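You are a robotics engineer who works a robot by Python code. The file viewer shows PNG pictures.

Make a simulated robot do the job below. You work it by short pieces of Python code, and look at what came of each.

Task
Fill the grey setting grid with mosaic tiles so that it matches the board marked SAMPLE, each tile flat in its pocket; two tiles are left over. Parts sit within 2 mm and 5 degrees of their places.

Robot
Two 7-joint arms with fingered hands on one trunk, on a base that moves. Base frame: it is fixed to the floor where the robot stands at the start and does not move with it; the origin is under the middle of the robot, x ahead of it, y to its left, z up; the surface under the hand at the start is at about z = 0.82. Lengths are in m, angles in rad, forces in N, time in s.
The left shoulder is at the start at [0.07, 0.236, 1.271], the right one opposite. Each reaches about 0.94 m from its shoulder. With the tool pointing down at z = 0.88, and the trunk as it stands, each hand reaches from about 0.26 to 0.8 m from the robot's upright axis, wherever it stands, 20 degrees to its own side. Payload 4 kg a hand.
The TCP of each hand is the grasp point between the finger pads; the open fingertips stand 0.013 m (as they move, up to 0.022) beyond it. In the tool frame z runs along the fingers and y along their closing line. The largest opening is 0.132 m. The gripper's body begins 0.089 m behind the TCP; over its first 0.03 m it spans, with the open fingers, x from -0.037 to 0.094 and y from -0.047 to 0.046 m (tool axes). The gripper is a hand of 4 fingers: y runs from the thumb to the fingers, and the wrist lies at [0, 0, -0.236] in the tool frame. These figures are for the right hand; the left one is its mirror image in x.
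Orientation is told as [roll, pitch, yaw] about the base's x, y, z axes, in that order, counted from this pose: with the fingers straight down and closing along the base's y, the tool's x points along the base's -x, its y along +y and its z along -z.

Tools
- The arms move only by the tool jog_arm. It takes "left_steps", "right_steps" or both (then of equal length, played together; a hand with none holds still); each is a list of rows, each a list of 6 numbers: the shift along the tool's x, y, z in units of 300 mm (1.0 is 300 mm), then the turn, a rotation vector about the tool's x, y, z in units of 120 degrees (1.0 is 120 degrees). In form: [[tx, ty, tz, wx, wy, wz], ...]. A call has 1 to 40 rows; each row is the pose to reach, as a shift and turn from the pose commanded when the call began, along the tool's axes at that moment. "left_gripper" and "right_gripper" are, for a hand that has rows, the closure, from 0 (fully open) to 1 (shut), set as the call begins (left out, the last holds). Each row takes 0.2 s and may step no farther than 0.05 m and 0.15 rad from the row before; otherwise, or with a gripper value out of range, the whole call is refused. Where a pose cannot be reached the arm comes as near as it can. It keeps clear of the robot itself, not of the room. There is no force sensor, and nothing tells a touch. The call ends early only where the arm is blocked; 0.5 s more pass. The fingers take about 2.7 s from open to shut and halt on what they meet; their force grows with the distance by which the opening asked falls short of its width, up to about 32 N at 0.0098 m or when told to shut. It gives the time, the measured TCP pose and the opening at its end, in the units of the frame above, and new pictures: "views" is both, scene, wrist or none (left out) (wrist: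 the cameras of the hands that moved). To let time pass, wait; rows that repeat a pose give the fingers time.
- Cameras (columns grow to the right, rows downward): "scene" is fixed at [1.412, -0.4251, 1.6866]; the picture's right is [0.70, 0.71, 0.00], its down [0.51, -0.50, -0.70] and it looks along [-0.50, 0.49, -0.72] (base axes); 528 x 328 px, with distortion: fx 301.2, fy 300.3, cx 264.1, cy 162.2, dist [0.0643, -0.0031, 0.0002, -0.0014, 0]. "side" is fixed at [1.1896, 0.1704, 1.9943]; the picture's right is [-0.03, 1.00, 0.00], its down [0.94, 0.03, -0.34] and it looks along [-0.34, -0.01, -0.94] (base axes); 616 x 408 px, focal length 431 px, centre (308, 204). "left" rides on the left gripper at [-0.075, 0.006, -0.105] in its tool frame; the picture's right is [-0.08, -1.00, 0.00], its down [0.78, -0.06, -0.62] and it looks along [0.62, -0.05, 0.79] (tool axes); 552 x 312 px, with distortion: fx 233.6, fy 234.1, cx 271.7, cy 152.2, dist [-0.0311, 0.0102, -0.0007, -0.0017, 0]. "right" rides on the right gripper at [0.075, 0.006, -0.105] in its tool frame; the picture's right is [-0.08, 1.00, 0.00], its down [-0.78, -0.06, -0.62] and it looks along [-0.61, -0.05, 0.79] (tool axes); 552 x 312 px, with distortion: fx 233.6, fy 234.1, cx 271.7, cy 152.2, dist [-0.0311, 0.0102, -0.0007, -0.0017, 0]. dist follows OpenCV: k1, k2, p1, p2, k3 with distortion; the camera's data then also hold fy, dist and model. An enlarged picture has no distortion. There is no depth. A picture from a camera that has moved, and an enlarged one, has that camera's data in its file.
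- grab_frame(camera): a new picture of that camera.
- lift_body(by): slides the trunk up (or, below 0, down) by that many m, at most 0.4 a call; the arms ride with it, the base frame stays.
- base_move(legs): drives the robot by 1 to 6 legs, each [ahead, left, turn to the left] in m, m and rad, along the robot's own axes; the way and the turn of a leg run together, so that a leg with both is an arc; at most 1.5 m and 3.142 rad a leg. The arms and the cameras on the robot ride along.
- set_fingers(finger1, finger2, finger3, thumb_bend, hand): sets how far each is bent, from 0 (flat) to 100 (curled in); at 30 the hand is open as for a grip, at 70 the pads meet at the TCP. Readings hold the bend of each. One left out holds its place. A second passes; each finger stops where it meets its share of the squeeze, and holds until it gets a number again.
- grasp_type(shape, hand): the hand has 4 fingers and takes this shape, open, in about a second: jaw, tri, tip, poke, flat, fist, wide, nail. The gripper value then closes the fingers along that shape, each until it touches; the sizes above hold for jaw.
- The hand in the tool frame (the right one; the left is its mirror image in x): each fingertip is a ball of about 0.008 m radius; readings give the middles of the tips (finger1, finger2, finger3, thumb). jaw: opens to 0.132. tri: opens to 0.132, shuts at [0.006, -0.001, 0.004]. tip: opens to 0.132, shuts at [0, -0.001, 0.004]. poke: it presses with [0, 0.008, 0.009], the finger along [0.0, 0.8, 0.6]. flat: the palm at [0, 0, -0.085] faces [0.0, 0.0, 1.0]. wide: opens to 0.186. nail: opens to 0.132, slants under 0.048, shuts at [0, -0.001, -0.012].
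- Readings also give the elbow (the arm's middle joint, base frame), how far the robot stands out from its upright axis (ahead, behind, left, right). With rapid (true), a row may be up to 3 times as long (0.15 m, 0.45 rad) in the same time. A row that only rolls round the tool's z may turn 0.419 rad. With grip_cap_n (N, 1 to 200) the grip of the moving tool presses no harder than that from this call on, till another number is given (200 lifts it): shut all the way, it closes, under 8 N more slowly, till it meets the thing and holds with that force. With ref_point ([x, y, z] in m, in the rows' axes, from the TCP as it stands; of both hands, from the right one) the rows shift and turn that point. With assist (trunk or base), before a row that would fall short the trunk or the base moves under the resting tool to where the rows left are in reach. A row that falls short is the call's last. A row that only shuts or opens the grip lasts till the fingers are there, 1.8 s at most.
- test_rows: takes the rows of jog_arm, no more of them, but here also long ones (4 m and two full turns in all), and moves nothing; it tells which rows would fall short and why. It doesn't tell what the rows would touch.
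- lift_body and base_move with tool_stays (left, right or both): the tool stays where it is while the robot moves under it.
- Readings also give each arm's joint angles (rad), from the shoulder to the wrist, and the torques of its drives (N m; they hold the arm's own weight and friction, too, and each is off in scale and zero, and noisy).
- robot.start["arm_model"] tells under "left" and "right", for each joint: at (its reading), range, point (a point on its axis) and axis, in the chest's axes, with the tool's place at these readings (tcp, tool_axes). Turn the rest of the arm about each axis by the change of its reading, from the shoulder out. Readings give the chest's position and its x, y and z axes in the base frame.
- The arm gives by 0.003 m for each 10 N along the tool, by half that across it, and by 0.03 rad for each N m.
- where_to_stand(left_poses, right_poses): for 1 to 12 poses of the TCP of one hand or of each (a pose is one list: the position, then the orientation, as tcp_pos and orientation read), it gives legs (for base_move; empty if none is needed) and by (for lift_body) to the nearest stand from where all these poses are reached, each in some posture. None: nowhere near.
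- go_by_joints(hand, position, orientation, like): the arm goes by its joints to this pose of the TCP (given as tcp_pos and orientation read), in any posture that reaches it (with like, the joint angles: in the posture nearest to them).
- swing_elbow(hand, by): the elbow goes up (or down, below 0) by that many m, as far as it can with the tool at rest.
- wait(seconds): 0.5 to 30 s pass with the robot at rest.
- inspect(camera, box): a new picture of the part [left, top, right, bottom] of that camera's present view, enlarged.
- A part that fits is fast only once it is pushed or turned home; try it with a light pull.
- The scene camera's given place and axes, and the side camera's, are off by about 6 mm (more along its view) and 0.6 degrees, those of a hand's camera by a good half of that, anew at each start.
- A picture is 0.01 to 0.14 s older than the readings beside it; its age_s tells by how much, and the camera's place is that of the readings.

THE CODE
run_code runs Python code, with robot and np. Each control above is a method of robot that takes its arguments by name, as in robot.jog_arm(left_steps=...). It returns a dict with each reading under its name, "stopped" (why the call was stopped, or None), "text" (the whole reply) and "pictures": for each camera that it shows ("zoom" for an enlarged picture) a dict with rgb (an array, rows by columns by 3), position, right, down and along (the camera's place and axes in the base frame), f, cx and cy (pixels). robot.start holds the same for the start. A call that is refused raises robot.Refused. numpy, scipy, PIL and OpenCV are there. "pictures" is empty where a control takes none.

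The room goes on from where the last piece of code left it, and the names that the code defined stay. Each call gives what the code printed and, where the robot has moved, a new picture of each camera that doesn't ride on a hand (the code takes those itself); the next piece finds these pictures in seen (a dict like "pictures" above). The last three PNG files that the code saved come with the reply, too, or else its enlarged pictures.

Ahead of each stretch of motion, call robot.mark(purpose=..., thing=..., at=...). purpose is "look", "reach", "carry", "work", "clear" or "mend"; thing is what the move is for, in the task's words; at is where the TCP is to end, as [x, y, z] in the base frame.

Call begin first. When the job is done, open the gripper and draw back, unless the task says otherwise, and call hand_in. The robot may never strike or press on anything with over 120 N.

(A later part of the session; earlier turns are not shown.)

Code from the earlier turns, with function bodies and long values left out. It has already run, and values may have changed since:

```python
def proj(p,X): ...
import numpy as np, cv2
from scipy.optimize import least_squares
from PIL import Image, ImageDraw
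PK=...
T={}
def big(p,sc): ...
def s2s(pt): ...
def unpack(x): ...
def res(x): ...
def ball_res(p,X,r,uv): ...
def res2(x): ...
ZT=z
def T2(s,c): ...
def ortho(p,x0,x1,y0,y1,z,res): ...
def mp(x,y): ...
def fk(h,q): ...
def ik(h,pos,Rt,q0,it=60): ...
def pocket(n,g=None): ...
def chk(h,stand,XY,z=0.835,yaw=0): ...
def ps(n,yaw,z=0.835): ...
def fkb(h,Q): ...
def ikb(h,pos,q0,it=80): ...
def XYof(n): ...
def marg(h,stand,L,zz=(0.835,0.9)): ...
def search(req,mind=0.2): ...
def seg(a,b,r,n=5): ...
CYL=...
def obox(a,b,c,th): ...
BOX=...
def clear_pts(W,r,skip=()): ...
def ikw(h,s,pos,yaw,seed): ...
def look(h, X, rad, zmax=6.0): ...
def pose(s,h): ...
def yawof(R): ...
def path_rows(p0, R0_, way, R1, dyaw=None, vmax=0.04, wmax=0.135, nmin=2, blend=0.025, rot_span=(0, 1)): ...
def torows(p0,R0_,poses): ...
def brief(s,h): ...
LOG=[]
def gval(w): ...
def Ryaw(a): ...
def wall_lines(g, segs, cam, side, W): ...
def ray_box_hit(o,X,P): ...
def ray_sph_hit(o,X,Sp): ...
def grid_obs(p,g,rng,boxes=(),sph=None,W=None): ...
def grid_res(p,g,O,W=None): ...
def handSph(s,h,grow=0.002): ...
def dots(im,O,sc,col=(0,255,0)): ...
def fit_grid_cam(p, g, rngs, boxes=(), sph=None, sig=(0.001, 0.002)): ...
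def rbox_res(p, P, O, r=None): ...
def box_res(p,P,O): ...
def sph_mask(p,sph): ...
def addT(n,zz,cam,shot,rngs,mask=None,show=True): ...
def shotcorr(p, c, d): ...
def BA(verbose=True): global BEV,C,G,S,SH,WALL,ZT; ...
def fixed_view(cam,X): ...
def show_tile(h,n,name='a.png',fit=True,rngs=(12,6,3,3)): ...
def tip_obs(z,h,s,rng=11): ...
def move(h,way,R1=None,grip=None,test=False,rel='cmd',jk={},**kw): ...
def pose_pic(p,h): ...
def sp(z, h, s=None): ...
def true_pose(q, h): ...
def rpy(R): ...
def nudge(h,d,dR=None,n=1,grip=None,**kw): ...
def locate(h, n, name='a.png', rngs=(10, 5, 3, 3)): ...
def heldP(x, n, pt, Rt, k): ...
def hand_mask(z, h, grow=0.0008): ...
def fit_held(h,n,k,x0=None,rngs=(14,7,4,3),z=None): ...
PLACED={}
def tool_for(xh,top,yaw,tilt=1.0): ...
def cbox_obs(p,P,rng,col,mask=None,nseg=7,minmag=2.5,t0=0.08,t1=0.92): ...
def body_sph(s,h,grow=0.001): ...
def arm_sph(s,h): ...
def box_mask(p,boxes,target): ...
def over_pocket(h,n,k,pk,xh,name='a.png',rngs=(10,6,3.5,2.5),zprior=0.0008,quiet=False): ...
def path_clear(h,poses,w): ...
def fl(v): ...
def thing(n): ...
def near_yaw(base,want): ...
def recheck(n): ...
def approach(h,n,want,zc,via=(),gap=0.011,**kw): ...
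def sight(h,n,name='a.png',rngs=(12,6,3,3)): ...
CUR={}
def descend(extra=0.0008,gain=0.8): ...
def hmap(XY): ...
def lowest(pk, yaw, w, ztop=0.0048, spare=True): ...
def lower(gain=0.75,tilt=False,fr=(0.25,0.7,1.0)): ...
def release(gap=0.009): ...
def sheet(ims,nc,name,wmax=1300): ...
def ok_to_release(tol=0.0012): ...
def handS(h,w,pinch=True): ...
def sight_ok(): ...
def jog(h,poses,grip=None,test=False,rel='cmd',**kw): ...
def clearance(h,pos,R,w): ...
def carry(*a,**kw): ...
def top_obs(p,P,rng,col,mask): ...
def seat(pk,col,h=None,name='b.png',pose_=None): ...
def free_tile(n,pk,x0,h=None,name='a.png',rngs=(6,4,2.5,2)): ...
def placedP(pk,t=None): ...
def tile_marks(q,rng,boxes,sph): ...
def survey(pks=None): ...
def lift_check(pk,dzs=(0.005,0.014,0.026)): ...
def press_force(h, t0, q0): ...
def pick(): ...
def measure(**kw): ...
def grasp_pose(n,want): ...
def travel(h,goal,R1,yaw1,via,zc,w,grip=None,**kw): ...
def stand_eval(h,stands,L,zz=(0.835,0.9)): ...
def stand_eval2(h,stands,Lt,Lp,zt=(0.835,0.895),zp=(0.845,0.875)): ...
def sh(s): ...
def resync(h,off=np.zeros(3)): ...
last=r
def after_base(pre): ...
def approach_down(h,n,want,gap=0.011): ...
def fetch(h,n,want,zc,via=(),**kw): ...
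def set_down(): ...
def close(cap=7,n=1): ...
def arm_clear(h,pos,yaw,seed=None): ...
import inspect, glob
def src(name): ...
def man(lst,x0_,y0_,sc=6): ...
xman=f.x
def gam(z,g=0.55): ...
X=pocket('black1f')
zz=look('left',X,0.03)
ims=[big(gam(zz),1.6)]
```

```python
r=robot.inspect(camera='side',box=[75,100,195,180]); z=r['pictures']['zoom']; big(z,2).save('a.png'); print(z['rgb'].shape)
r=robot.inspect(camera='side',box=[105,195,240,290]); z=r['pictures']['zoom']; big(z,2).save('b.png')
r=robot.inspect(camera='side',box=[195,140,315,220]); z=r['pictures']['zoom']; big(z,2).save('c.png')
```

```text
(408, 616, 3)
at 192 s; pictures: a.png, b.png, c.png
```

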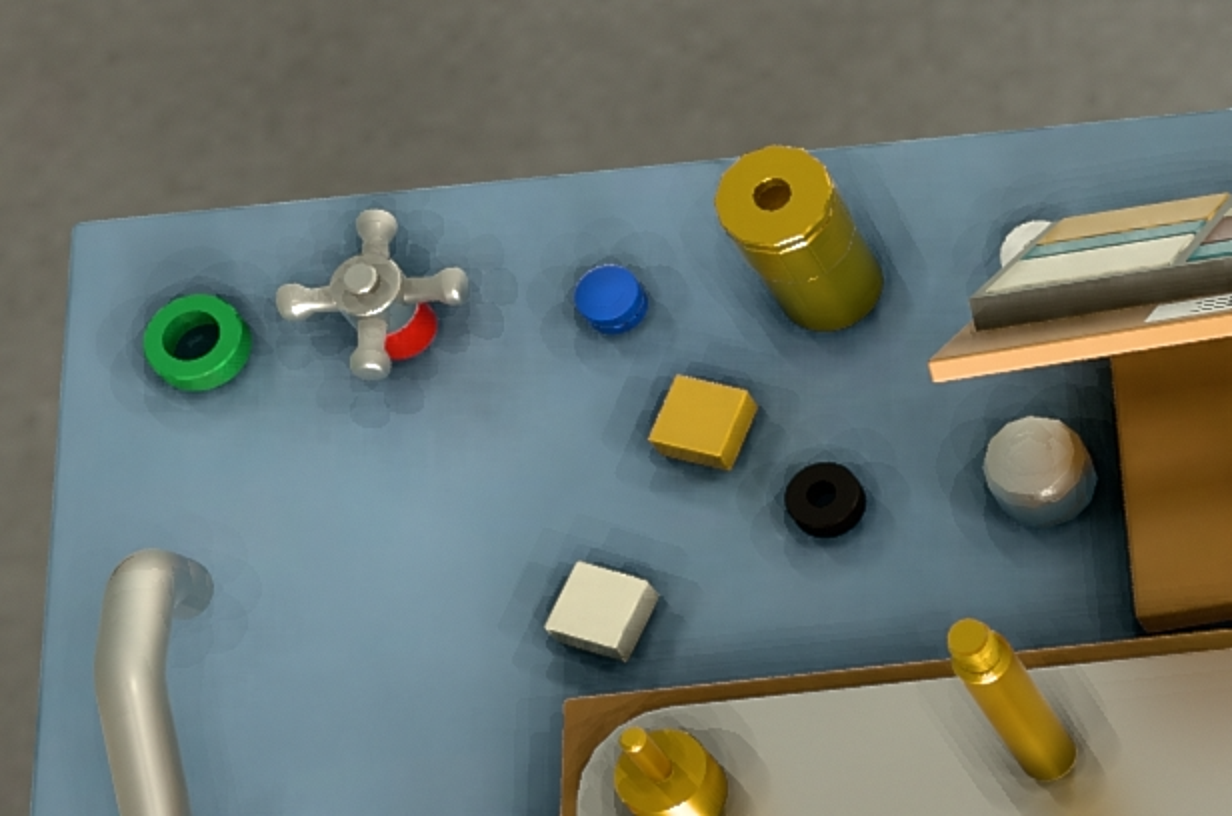

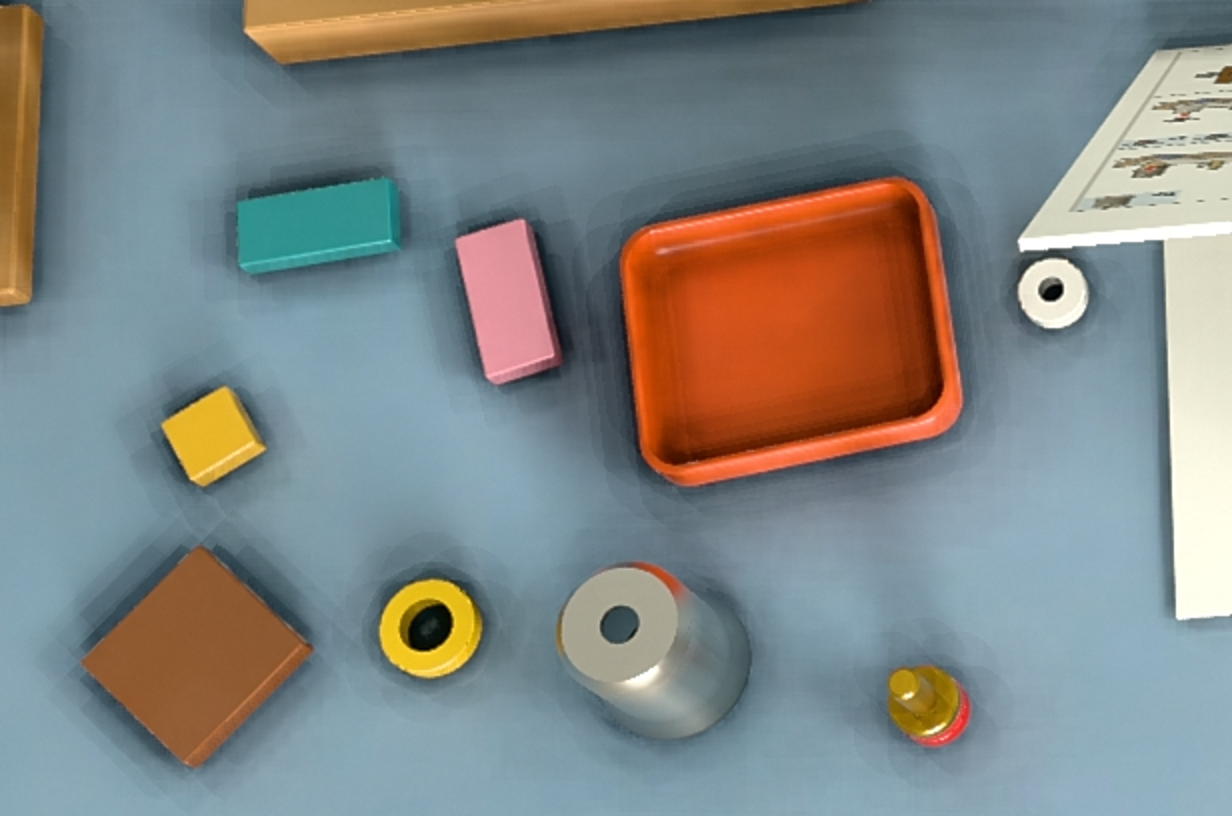

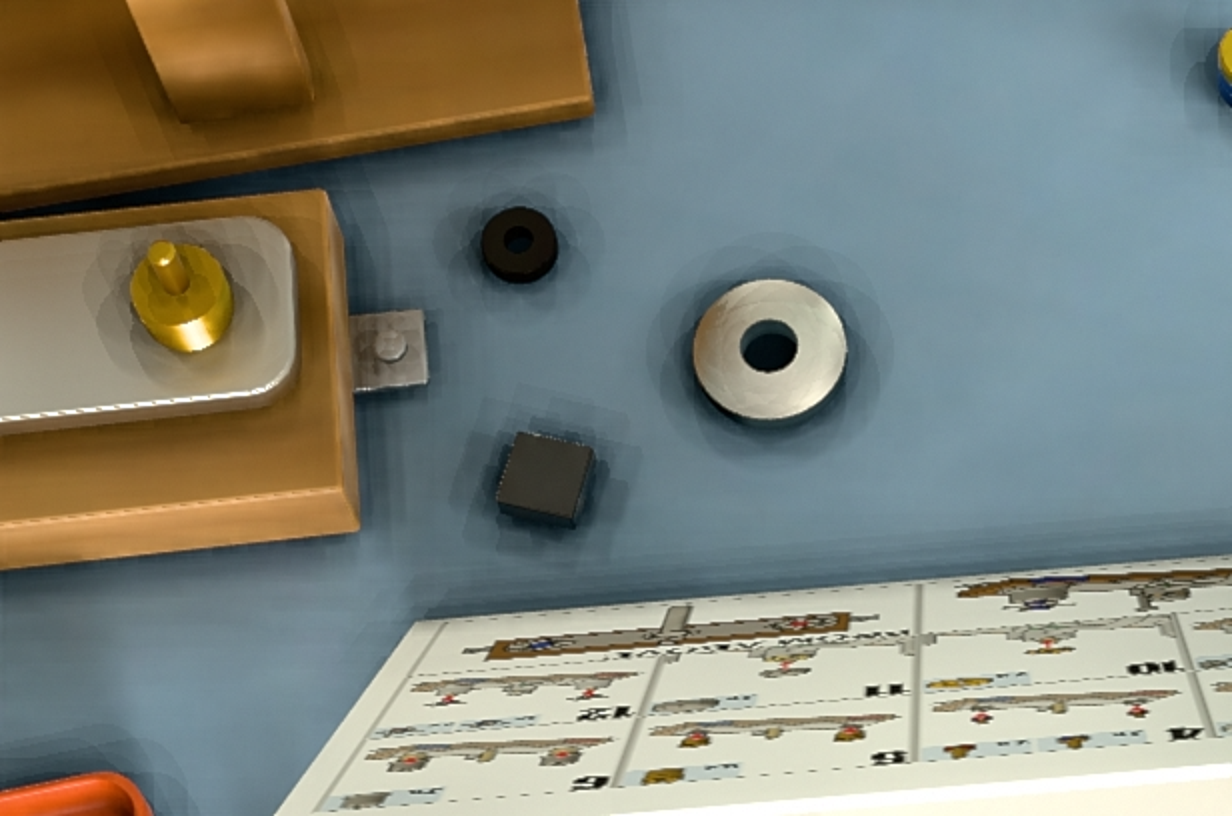

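```python
print(handS('left',0.033).round(4)[:90])
print(handS.__code__.co_filename)
for k in last:
    if k.startswith('left') : print(k, np.round(last[k],4) if not isinstance(last[k],(str,dict)) else last[k])
for h_,a,b,r_ in LOG[-8:]: print(round(r_['time'],1) if 'time' in r_ else '', round(r_[h_+'_width'],4), np.round(r_[h_+'_fingertips'],4).tolist(), [r_[k] for k in r_ if 'bend' in k and k.startswith(h_)])
pt,Rt=pose(last,'left'); ims=[]
for c_ in('side','scene'):
    q=fixed_view(c_,pt+[0,0,0.05]); im=big(gam(q,0.7),2.6); d=ImageDraw.Draw(im); s=handS('left',last['left_width'])
    Wp=pt+s[:,:3]@Rt.T; uv=proj(q,Wp)*2.6; dist=(Wp-q['position'])@np.array(q['along'])
    for (u,v),r_,dd in zip(uv,s[:,3],dist):
        rr=r_/dd*q['f']*2.6; d.ellipse([u-rr,v-rr,u+rr,v+rr],outline=(255,0,0))
    im.save('a.png' if c_=='side' else 'b.png')
```

```text
[[-0.      0.0255  0.01    0.0105]
 [-0.      0.0302 -0.001   0.0105]
 [-0.      0.0348 -0.012   0.0105]
 [-0.      0.0348 -0.012   0.012 ]
 [-0.      0.0382 -0.026   0.012 ]
 [-0.      0.0415 -0.04    0.012 ]
 [-0.      0.0415 -0.04    0.013 ]
 [-0.      0.0377 -0.0567  0.013 ]
 [-0.      0.0338 -0.0733  0.013 ]
 [-0.      0.03   -0.09    0.013 ]
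 [-0.     -0.0255  0.01    0.0105]
 [-0.     -0.0302 -0.001   0.0105]
 [-0.     -0.0348 -0.012   0.0105]
 [-0.     -0.0348 -0.012   0.012 ]
 [-0.     -0.0382 -0.026   0.012 ]
 [-0.     -0.0415 -0.04    0.012 ]
 [-0.     -0.0415 -0.04    0.013 ]
 [-0.     -0.0377 -0.0567  0.013 ]
 [-0.     -0.0338 -0.0733  0.013 ]
 [-0.     -0.03   -0.09    0.013 ]
 [-0.023   0.03   -0.09    0.012 ]
 [-0.023   0.044  -0.0767  0.012 ]
 [-0.023   0.058  -0.0633  0.012 ]
 [-0.023   0.072  -0.05    0.012 ]
 [-0.023   0.072  -0.05    0.0105]
 [-0.023   0.0792 -0.0402  0.0105]
 [-0.023   0.0865 -0.0305  0.0105]
 [-0.023   0.0938 -0.0207  0.0105]
 [-0.023   0.101  -0.011   0.0105]
 [ 0.023   0.03   -0.09    0.012 ]
 [ 0.023   0.044  -0.0767  0.012 ]
 [ 0.023   0.058  -0.0633  0.012 ]
 [ 0.023   0.072  -0.05    0.012 ]
 [ 0.023   0.072  -0.05    0.0105]
 [ 0.023   0.0792 -0.0402  0.0105]
 [ 0.023   0.0865 -0.0305  0.0105]
 [ 0.023   0.0938 -0.0207  0.0105]
 [ 0.023   0.101  -0.011   0.0105]
 [-0.      0.     -0.115   0.052 ]
 [-0.      0.     -0.16    0.042 ]
 [-0.      0.     -0.2     0.045 ]
 [-0.      0.     -0.236   0.06  ]
 [-0.078   0.006  -0.108   0.023 ]
 [-0.05    0.006  -0.12    0.018 ]
 [ 0.023   0.062  -0.04    0.0105]
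 [ 0.023   0.0685 -0.029   0.0105]
 [ 0.023   0.075  -0.018   0.0105]
 [ 0.023   0.075  -0.018   0.009 ]
 [ 0.023   0.0765 -0.0075  0.009 ]
 [ 0.023   0.078   0.003   0.009 ]
 [ 0.023   0.09   -0.002   0.009 ]
 [-0.023   0.062  -0.04    0.0105]
 [-0.023   0.0685 -0.029   0.0105]
 [-0.023   0.075  -0.018   0.0105]
 [-0.023   0.075  -0.018   0.009 ]
 [-0.023   0.0765 -0.0075  0.009 ]
 [-0.023   0.078   0.003   0.009 ]
 [-0.023   0.09   -0.002   0.009 ]]
code50
left_tcp_pos [0.4524 0.4119 0.8492]
left_orientation [0.005 0.    1.716]
left_width 0.0327
left_shape tip
left_bend [12. 61. 12. 60.]
left_fingertips [[-0.0235  0.0925 -0.0043]
 [-0.0003  0.0241  0.0057]
 [ 0.0235  0.0918 -0.0038]
 [ 0.0005 -0.0256  0.0025]]
left_joint angles [ 0.789  1.319 -2.046  2.258 -0.485 -0.812 -0.49 ]
left_joint torques [4.31 7.78 1.36 4.91 0.02 0.07 0.01]
left_elbow [0.5505 0.6423 1.3355]
left joints allow a turn about the tool's z of [ 2.618 -3.491]
176.9 0.032 [[-0.0236, 0.101, -0.0106], [0.0005, 0.0229, 0.0054], [0.0236, 0.101, -0.0103], [-0.0004, -0.0249, 0.0028]] [[3.0, 61.0, 2.0, 60.0]]
181.5 0.0336 [[-0.0226, 0.1019, -0.0114], [0.0002, 0.0241, 0.0052], [0.023, 0.0996, -0.0096], [-0.0004, -0.0263, 0.0031]] [[2.0, 60.0, 2.0, 60.0]]
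182.8 0.0337 [[-0.0226, 0.1019, -0.0114], [0.0002, 0.0241, 0.0052], [0.023, 0.0996, -0.0096], [-0.0004, -0.0263, 0.0031]] [[2.0, 60.0, 2.0, 60.0]]
184.3 0.0215 [[-0.0231, 0.0961, -0.0057], [-0.0012, 0.0158, 0.0049], [0.0232, 0.0918, -0.0043], [0.0001, -0.0202, 0.0036]] [[9.0, 65.0, 12.0, 63.0]]
185.4 0.0205 [[-0.0221, 0.0777, 0.004], [-0.0012, 0.0158, 0.0049], [0.0232, 0.0852, 0.0005], [0.0001, -0.0202, 0.0036]] [[26.0, 65.0, 19.0, 63.0]]
190.0 0.0203 [[-0.0221, 0.0777, 0.004], [-0.0012, 0.0158, 0.0049], [0.023, 0.0782, 0.0038], [0.0, -0.0186, 0.0033]] [[27.0, 65.0, 26.0, 63.0]]
190.9 0.0203 [[-0.0221, 0.0777, 0.004], [-0.0012, 0.0158, 0.0049], [0.023, 0.0782, 0.0038], [0.0, -0.0186, 0.0033]] [[27.0, 65.0, 26.0, 63.0]]
192.2 0.0327 [[-0.0235, 0.0925, -0.0043], [-0.0003, 0.0241, 0.0057], [0.0235, 0.0918, -0.0038], [0.0005, -0.0256, 0.0025]] [[12.0, 61.0, 12.0, 60.0]]
at 192 s; pictures: a.png, b.png
```

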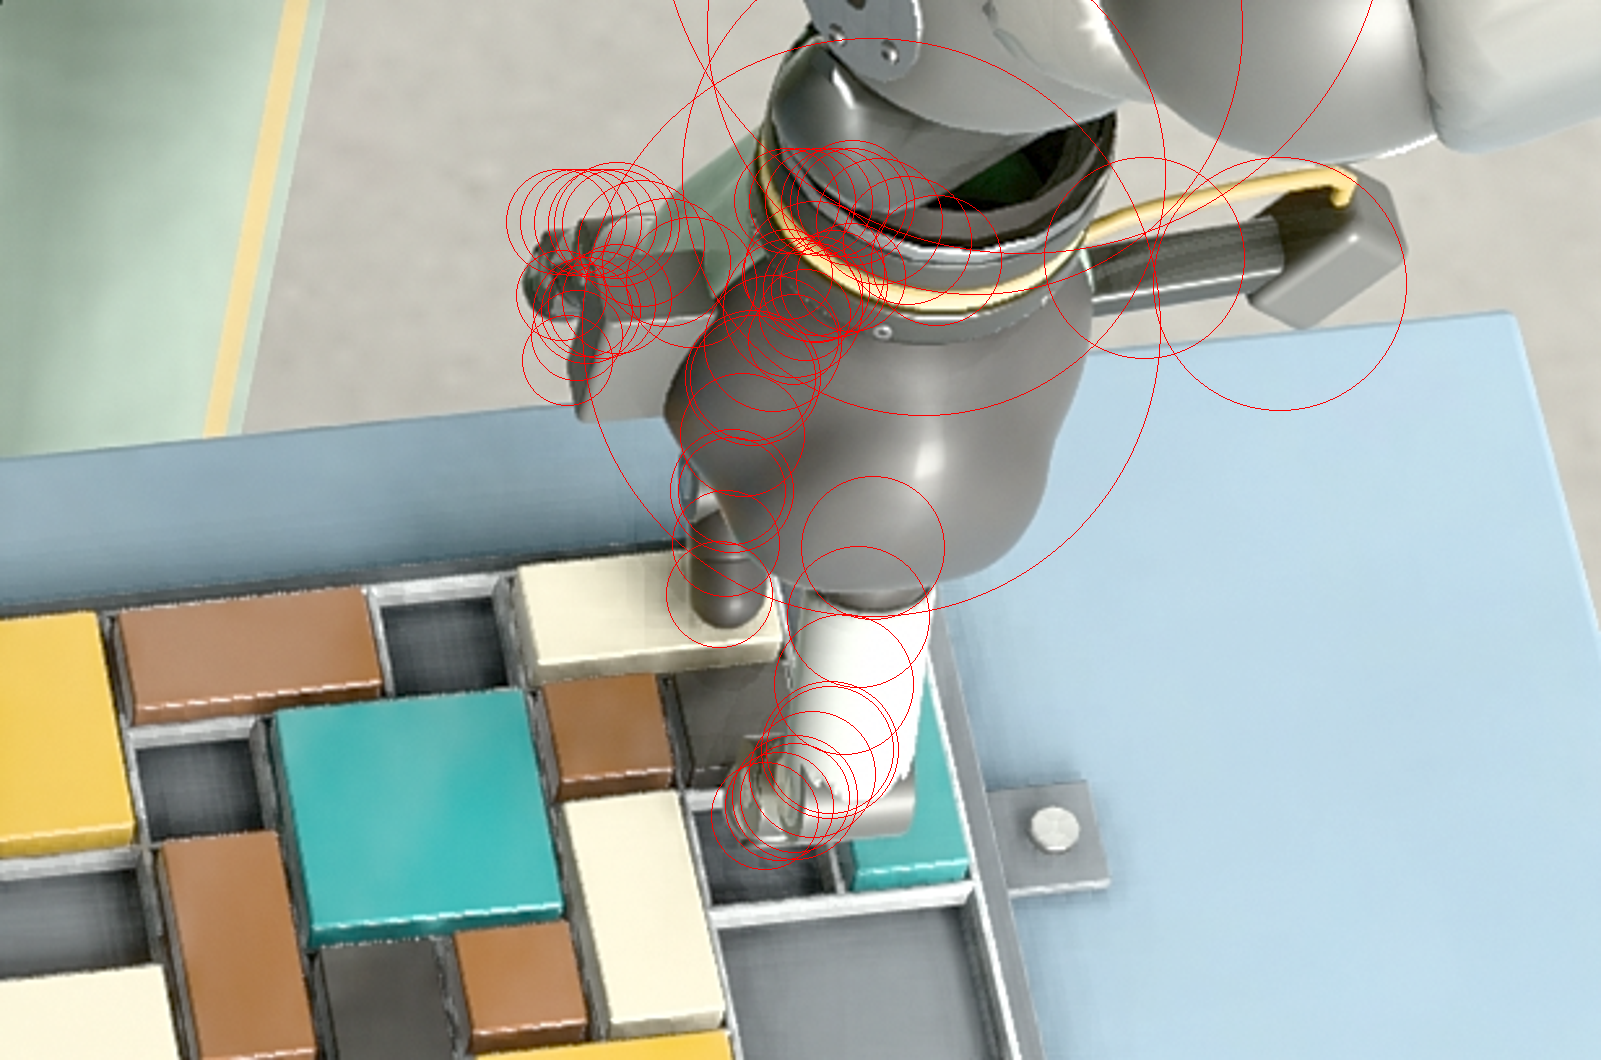

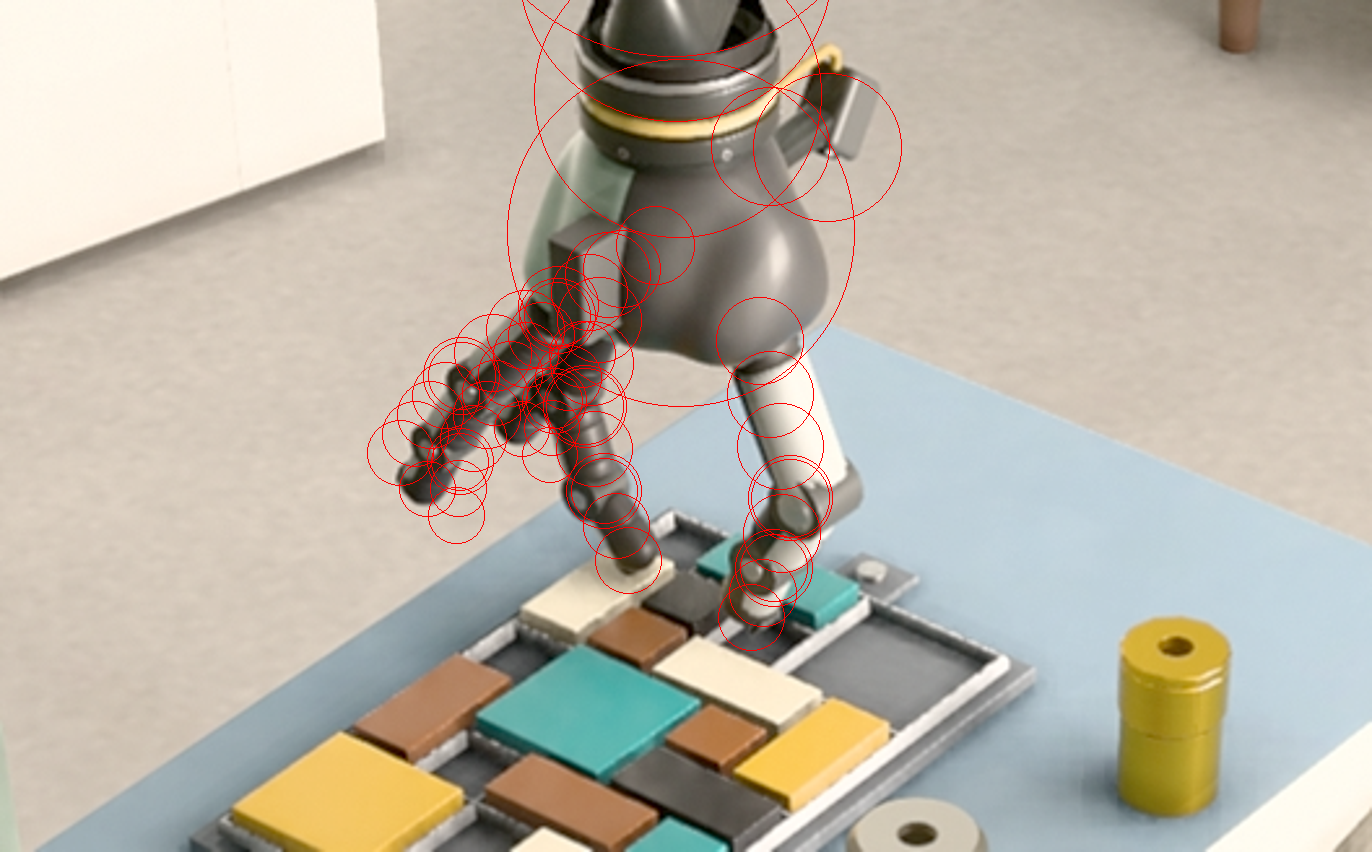

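```python
def draw_obs(im,q,sc):
    d=ImageDraw.Draw(im); a=np.linspace(0,2*np.pi,33)
    for nm,(x,y,r_,zt) in CYL.items():
        for zz_,col in((ZT,(255,0,255)),(zt,(255,0,0))):
            uv=proj(q,np.c_[x+r_*np.cos(a),y+r_*np.sin(a),np.full(33,zz_)])*sc; d.line([tuple(p) for p in uv],fill=col)
    for nm,(c,R,hs) in BOX.items():
        if nm.startswith(('instr','gus')) and False: continue
        sg=np.array([[i,j,k] for i in(-1,1) for j in(-1,1) for k in(-1,1)]); Pp=c+(sg*hs)@R.T; uv=proj(q,Pp)*sc
        for i in range(8):
            for j in range(i):
                if np.abs(sg[i]-sg[j]).sum()==2: d.line([tuple(uv[i]),tuple(uv[j])],fill=(0,255,0))
VW={}
for c_,fn in(('side','a.png'),('scene','b.png')):
    q=fixed_view(c_,np.array([0.60,-0.34,0.83])); VW[c_]=q; im=big(gam(q,0.8),2.6); draw_obs(im,q,2.6); im.save(fn)
print(src('proj')[1]); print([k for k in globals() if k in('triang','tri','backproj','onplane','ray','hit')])
```

```text
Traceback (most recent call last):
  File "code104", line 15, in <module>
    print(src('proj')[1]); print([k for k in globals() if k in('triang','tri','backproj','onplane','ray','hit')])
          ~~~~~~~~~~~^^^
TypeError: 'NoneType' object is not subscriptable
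at 192 s; pictures: a.png, b.png
```

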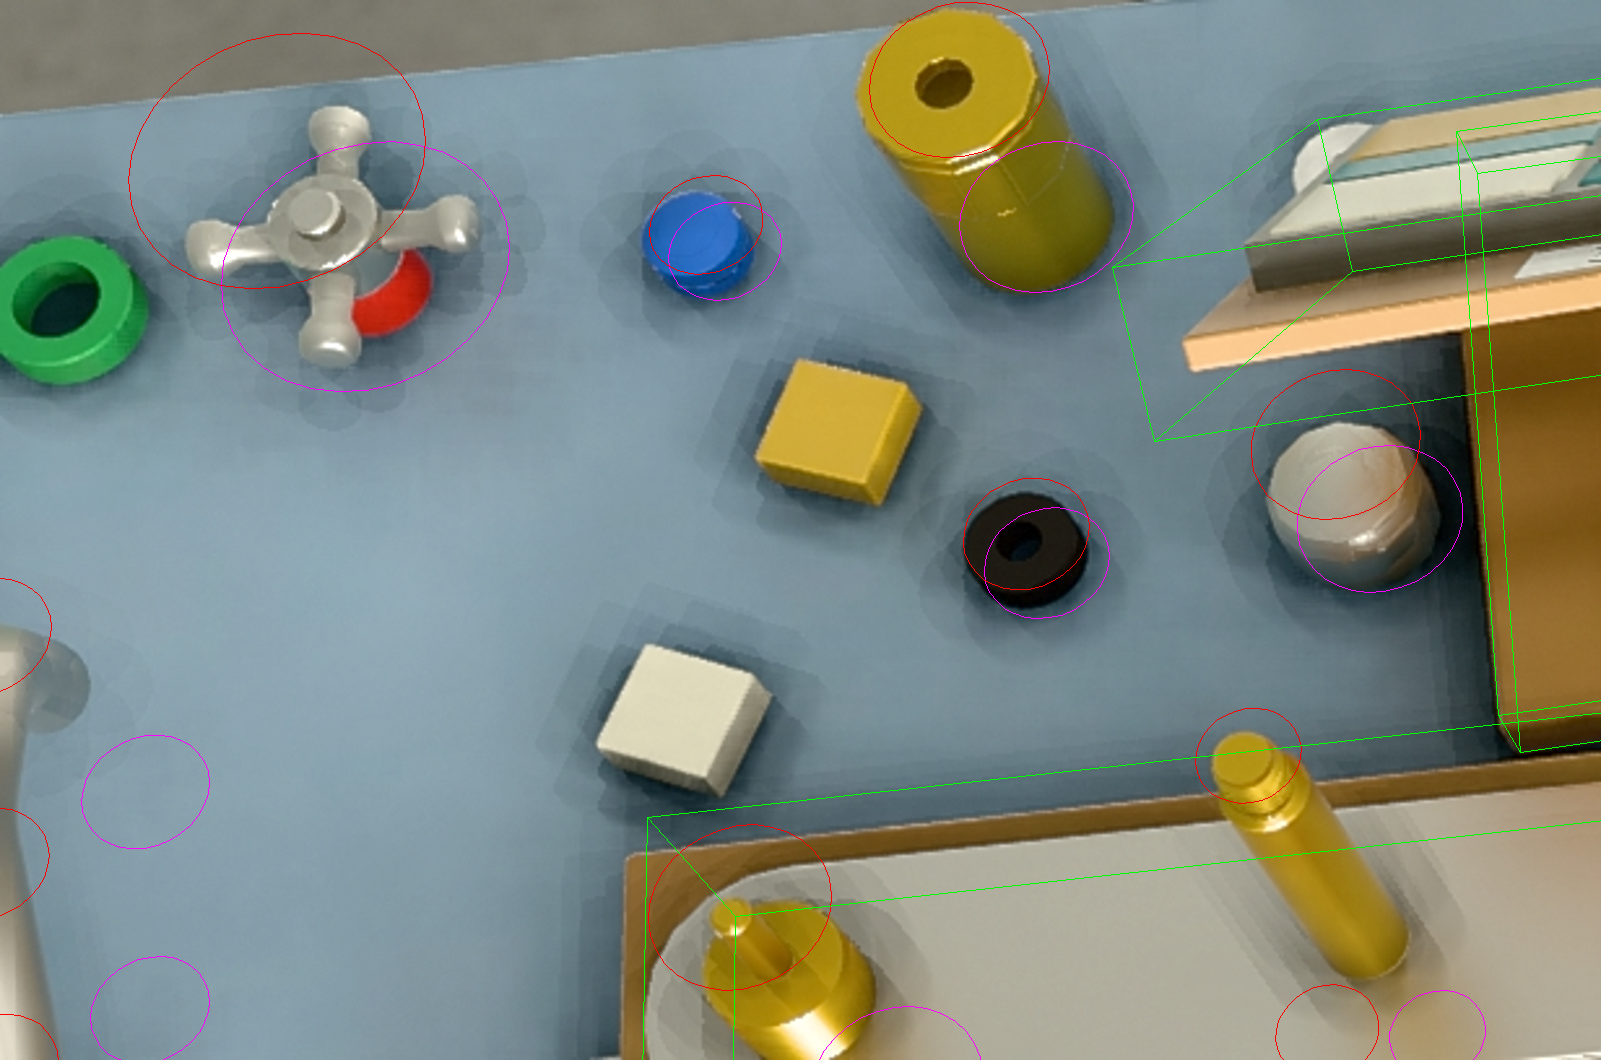

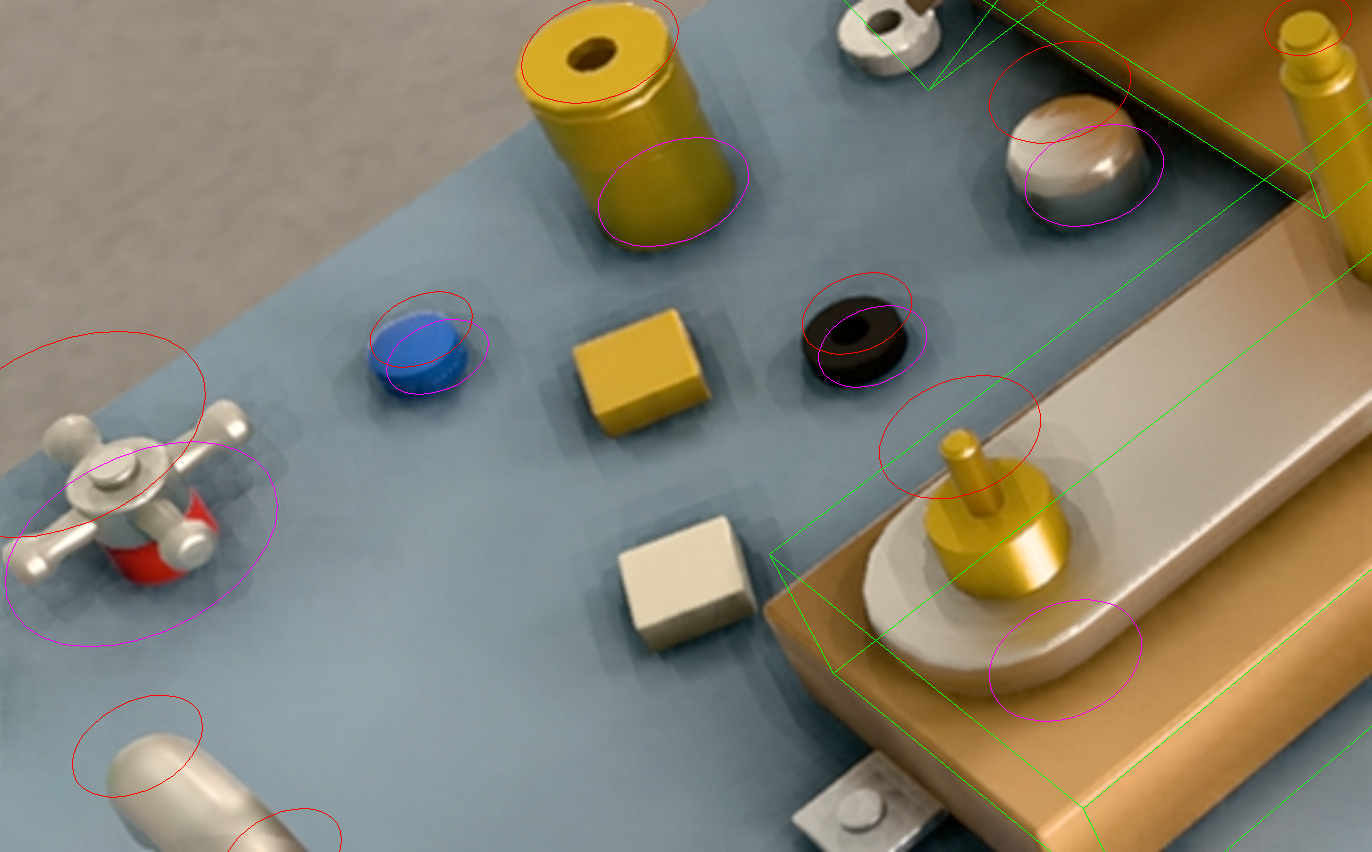

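```python
def tri2(Va,a,Vb,b,sc=2.6):
    f=least_squares(lambda X:np.r_[proj(Va,X[None])[0]-np.array(a)/sc,proj(Vb,X[None])[0]-np.array(b)/sc],[0.65,-0.25,0.83]); return f.x.round(4),np.abs(f.fun).max().round(1)
def onz(V,a,z,sc=2.6):
    f=least_squares(lambda X:proj(V,np.r_[X,z][None])[0]-np.array(a)/sc,[0.65,-0.25]); return f.x.round(4)
for nm,a,b in [('brassR',(944,83),(592,55)),('ring2',(1019,540),(851,327)),('cap',(694,237),(415,340)),('dome',(1340,475),(1068,135)),('cross',(313,211),(112,464)),('crossball',(455,223),(228,423)),('deck',(626,858),(765,606)),('pin',(731,915),(959,443)),('post',(1243,757),(1305,32)),('w1 corner',(597,745),(645,622)),('y corner',(756,459),(598,410))]:
    print(nm,*tri2(VW['side'],a,VW['scene'],b))
print('dome base',onz(VW['side'],(1356,508),ZT+0.004),onz(VW['side'],(1270,500),ZT+0.008),onz(VW['side'],(1440,515),ZT+0.002))
VW1=dict(VW)
for c_,fn in(('side','a.png'),('scene','b.png')):
    q=fixed_view(c_,np.array([0.84,-0.33,0.83])); VW[c_]=q; im=big(gam(q,0.8),2.6); draw_obs(im,q,2.6); im.save(fn)
```

```text
brassR [ 0.5253 -0.3105  0.8716] 0.1
ring2 [ 0.5999 -0.2984  0.829 ] 0.1
cap [ 0.5364 -0.3722  0.8298] 0.6
dome [ 0.5883 -0.2356  0.8373] 1.0
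cross [ 0.5454 -0.4362  0.8505] 0.0
crossball [ 0.5418 -0.4132  0.8412] 0.2
deck [ 0.6798 -0.3511  0.8521] 0.0
pin [ 0.7118 -0.3081  0.9004] 0.0
post [ 0.6957 -0.2083  0.9385] 0.4
w1 corner [ 0.6479 -0.3699  0.8321] 0.5
y corner [ 0.5851 -0.3512  0.8309] 0.4
dome base [ 0.5879 -0.2366] [ 0.5889 -0.2519] [ 0.5878 -0.2208]
at 192 s; pictures: a.png, b.png
```

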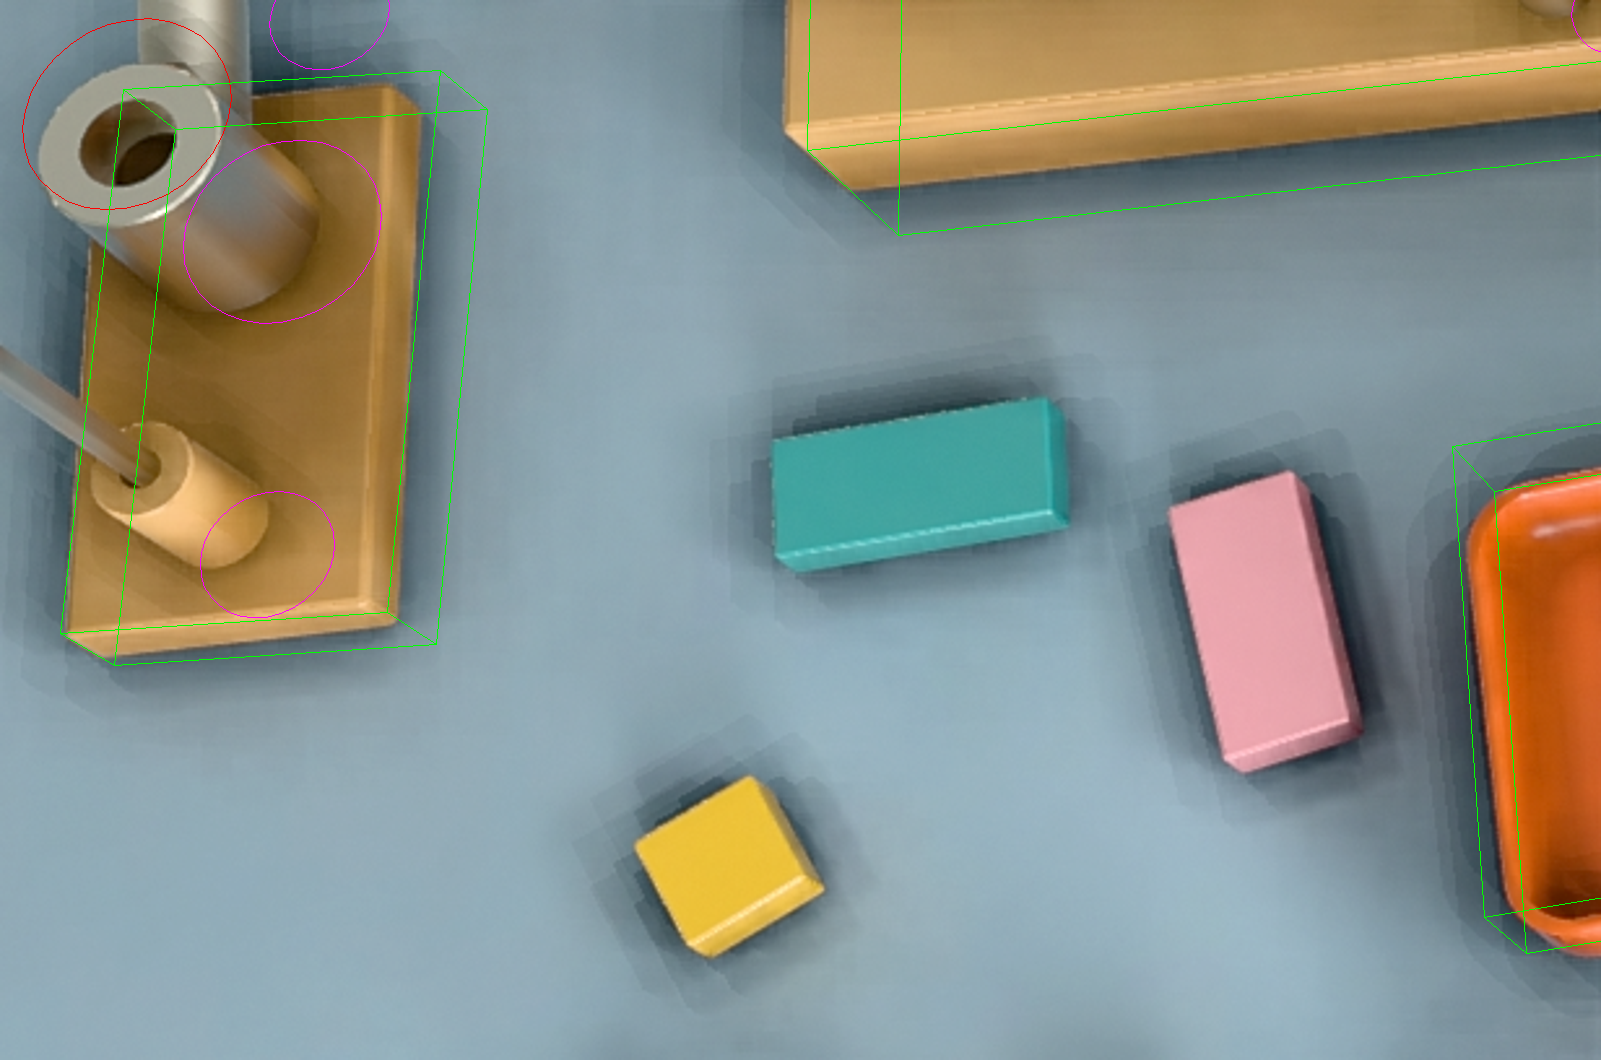

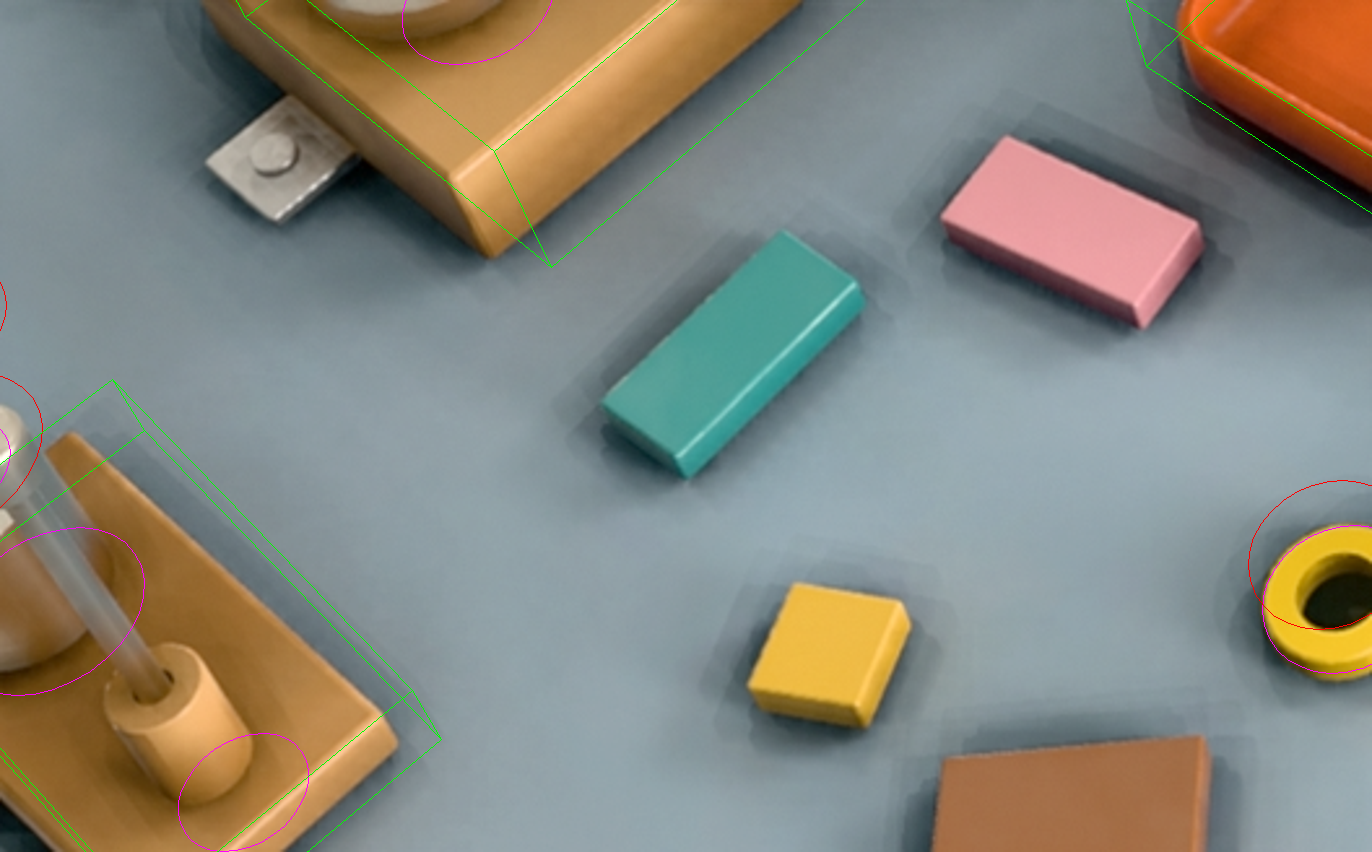

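```python
for nm,a,b in [('deck top',(787,128),(453,182)),('deck bot',(855,190),(492,258)),('stand1',(385,87),(72,434)),('stand2',(372,605),(380,712)),('peg',(140,467),(153,686)),('teal c',(776,555),(686,460)),('pink c',(1170,512),(942,215))]:
    print(nm,*tri2(VW['side'],a,VW['scene'],b))
VW2=dict(VW); ims=[]; VS={}
for X_,key in(((0.70,-0.01,0.83),'k'),((0.72,-0.45,0.87),'s')):
    for c_ in('side','scene'):
        q=fixed_view(c_,np.array(X_)); VS[key,c_]=q; im=big(gam(q,0.8),1.45); draw_obs(im,q,1.45); ims.append(im)
def side_by(ims,fn):
    o=Image.new('RGB',(sum(i.width for i in ims),max(i.height for i in ims))); x=0
    for i in ims: o.paste(i,(x,0)); x+=i.width
    o.save(fn); print(o.size,[i.size for i in ims])
side_by(ims[:2],'a.png'); side_by(ims[2:],'b.png')
```

```text
deck top [ 0.7707 -0.3371  0.85  ] 0.7
deck bot [ 0.7707 -0.3365  0.8196] 0.6
stand1 [ 0.7595 -0.4194  0.8339] 0.6
stand2 [ 0.8569 -0.4033  0.8324] 1.1
peg [ 0.8429 -0.4327  0.8637] 0.2
teal c [ 0.8455 -0.3333  0.8294] 2.2
pink c [ 0.8339 -0.2645  0.8301] 0.5
(1658, 591) [(893, 591), (765, 475)]
(1658, 591) [(893, 591), (765, 475)]
at 192 s; pictures: a.png, b.png
```

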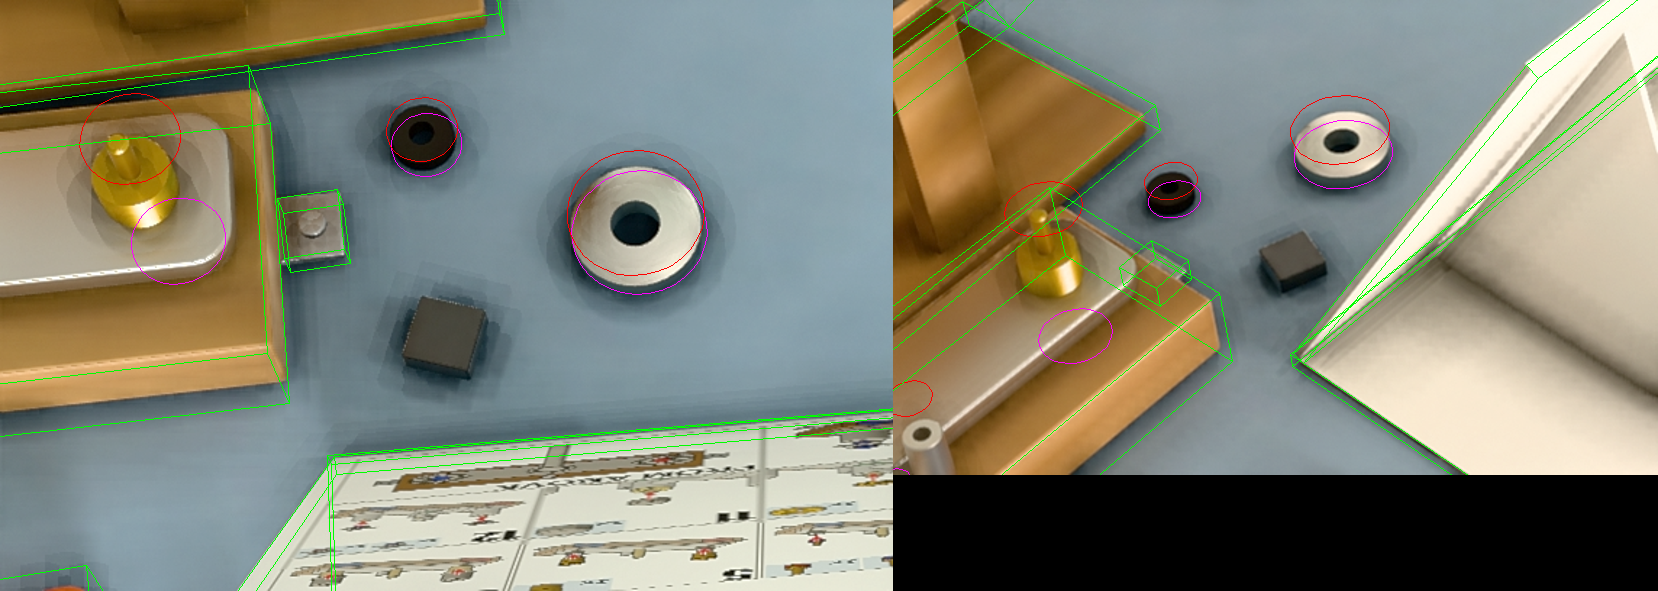

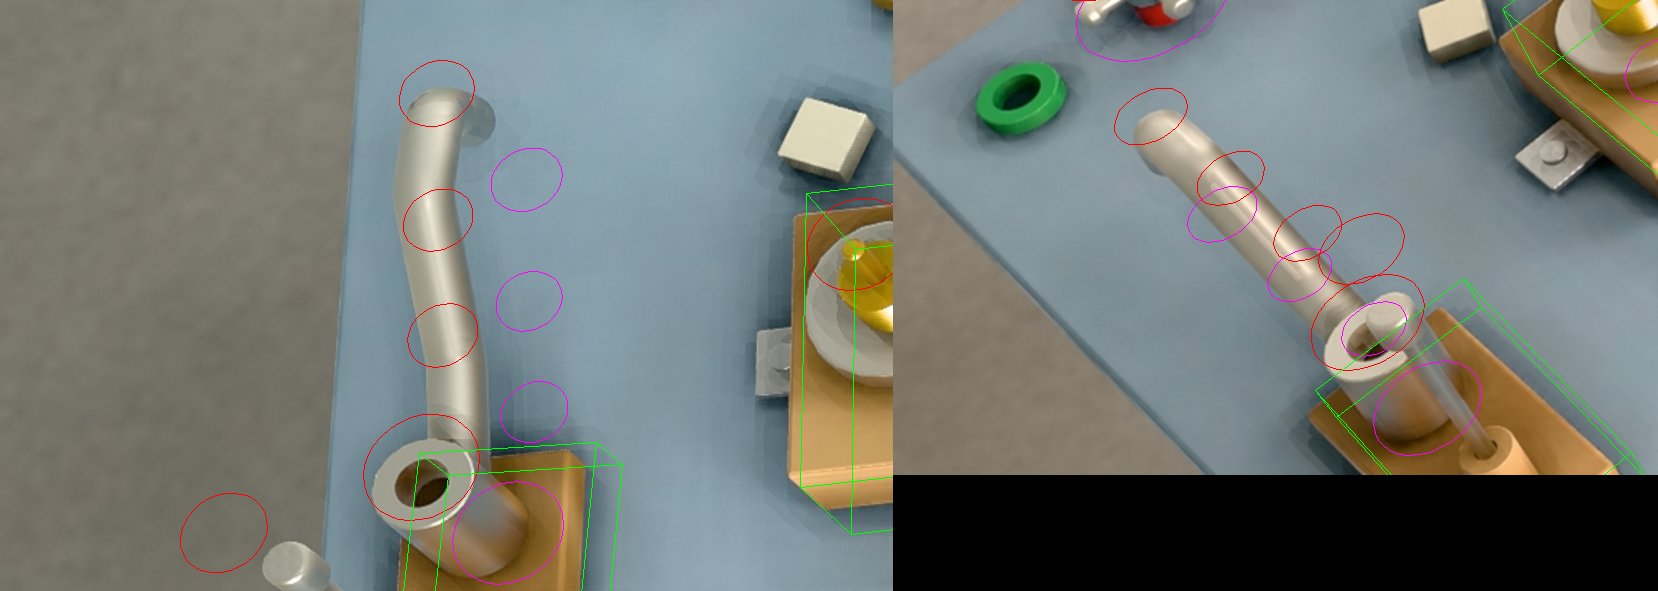

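```python
for nm,key,a,b in [('ring1','k',(421,132),(277,187)),('disc','k',(635,223),(448,140)),('foot','k',(331,457),(405,356)),('deckL','k',(263,350),(321,305)),('deckLn','k',(255,90),(166,205)),('spindle','s',(290,562),(491,315)),('spoutbody','s',(423,485),(478,342)),('elbow','s',(432,110),(267,132))]:
    print(nm,*tri2(VS[key,'side'],a,VS[key,'scene'],b,1.45))
print(src('clear_pts')[1]); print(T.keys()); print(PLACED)
```

```text
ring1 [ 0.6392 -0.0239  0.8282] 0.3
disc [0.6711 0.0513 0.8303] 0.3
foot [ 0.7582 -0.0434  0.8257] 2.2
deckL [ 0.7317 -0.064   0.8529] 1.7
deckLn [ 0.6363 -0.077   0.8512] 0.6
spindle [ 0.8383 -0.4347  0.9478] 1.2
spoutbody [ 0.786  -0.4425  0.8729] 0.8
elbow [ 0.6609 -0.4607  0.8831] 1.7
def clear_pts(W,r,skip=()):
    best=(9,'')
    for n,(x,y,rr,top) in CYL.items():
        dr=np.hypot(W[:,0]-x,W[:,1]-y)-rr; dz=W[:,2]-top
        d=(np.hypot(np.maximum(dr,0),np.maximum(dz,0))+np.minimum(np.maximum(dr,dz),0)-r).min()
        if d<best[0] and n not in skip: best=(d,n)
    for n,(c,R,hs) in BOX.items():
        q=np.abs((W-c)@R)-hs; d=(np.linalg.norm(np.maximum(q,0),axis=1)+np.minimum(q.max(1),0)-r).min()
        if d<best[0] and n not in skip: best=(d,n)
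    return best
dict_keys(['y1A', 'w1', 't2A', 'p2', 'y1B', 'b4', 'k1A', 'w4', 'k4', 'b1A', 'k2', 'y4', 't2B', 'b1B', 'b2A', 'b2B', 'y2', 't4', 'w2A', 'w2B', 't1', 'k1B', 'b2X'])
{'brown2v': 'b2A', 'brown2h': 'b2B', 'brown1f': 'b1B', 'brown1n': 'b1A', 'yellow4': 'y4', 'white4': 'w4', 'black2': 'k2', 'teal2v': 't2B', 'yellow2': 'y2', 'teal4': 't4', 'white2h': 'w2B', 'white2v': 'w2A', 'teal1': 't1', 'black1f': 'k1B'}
at 192 s; pictures: none, as the robot has not moved
```

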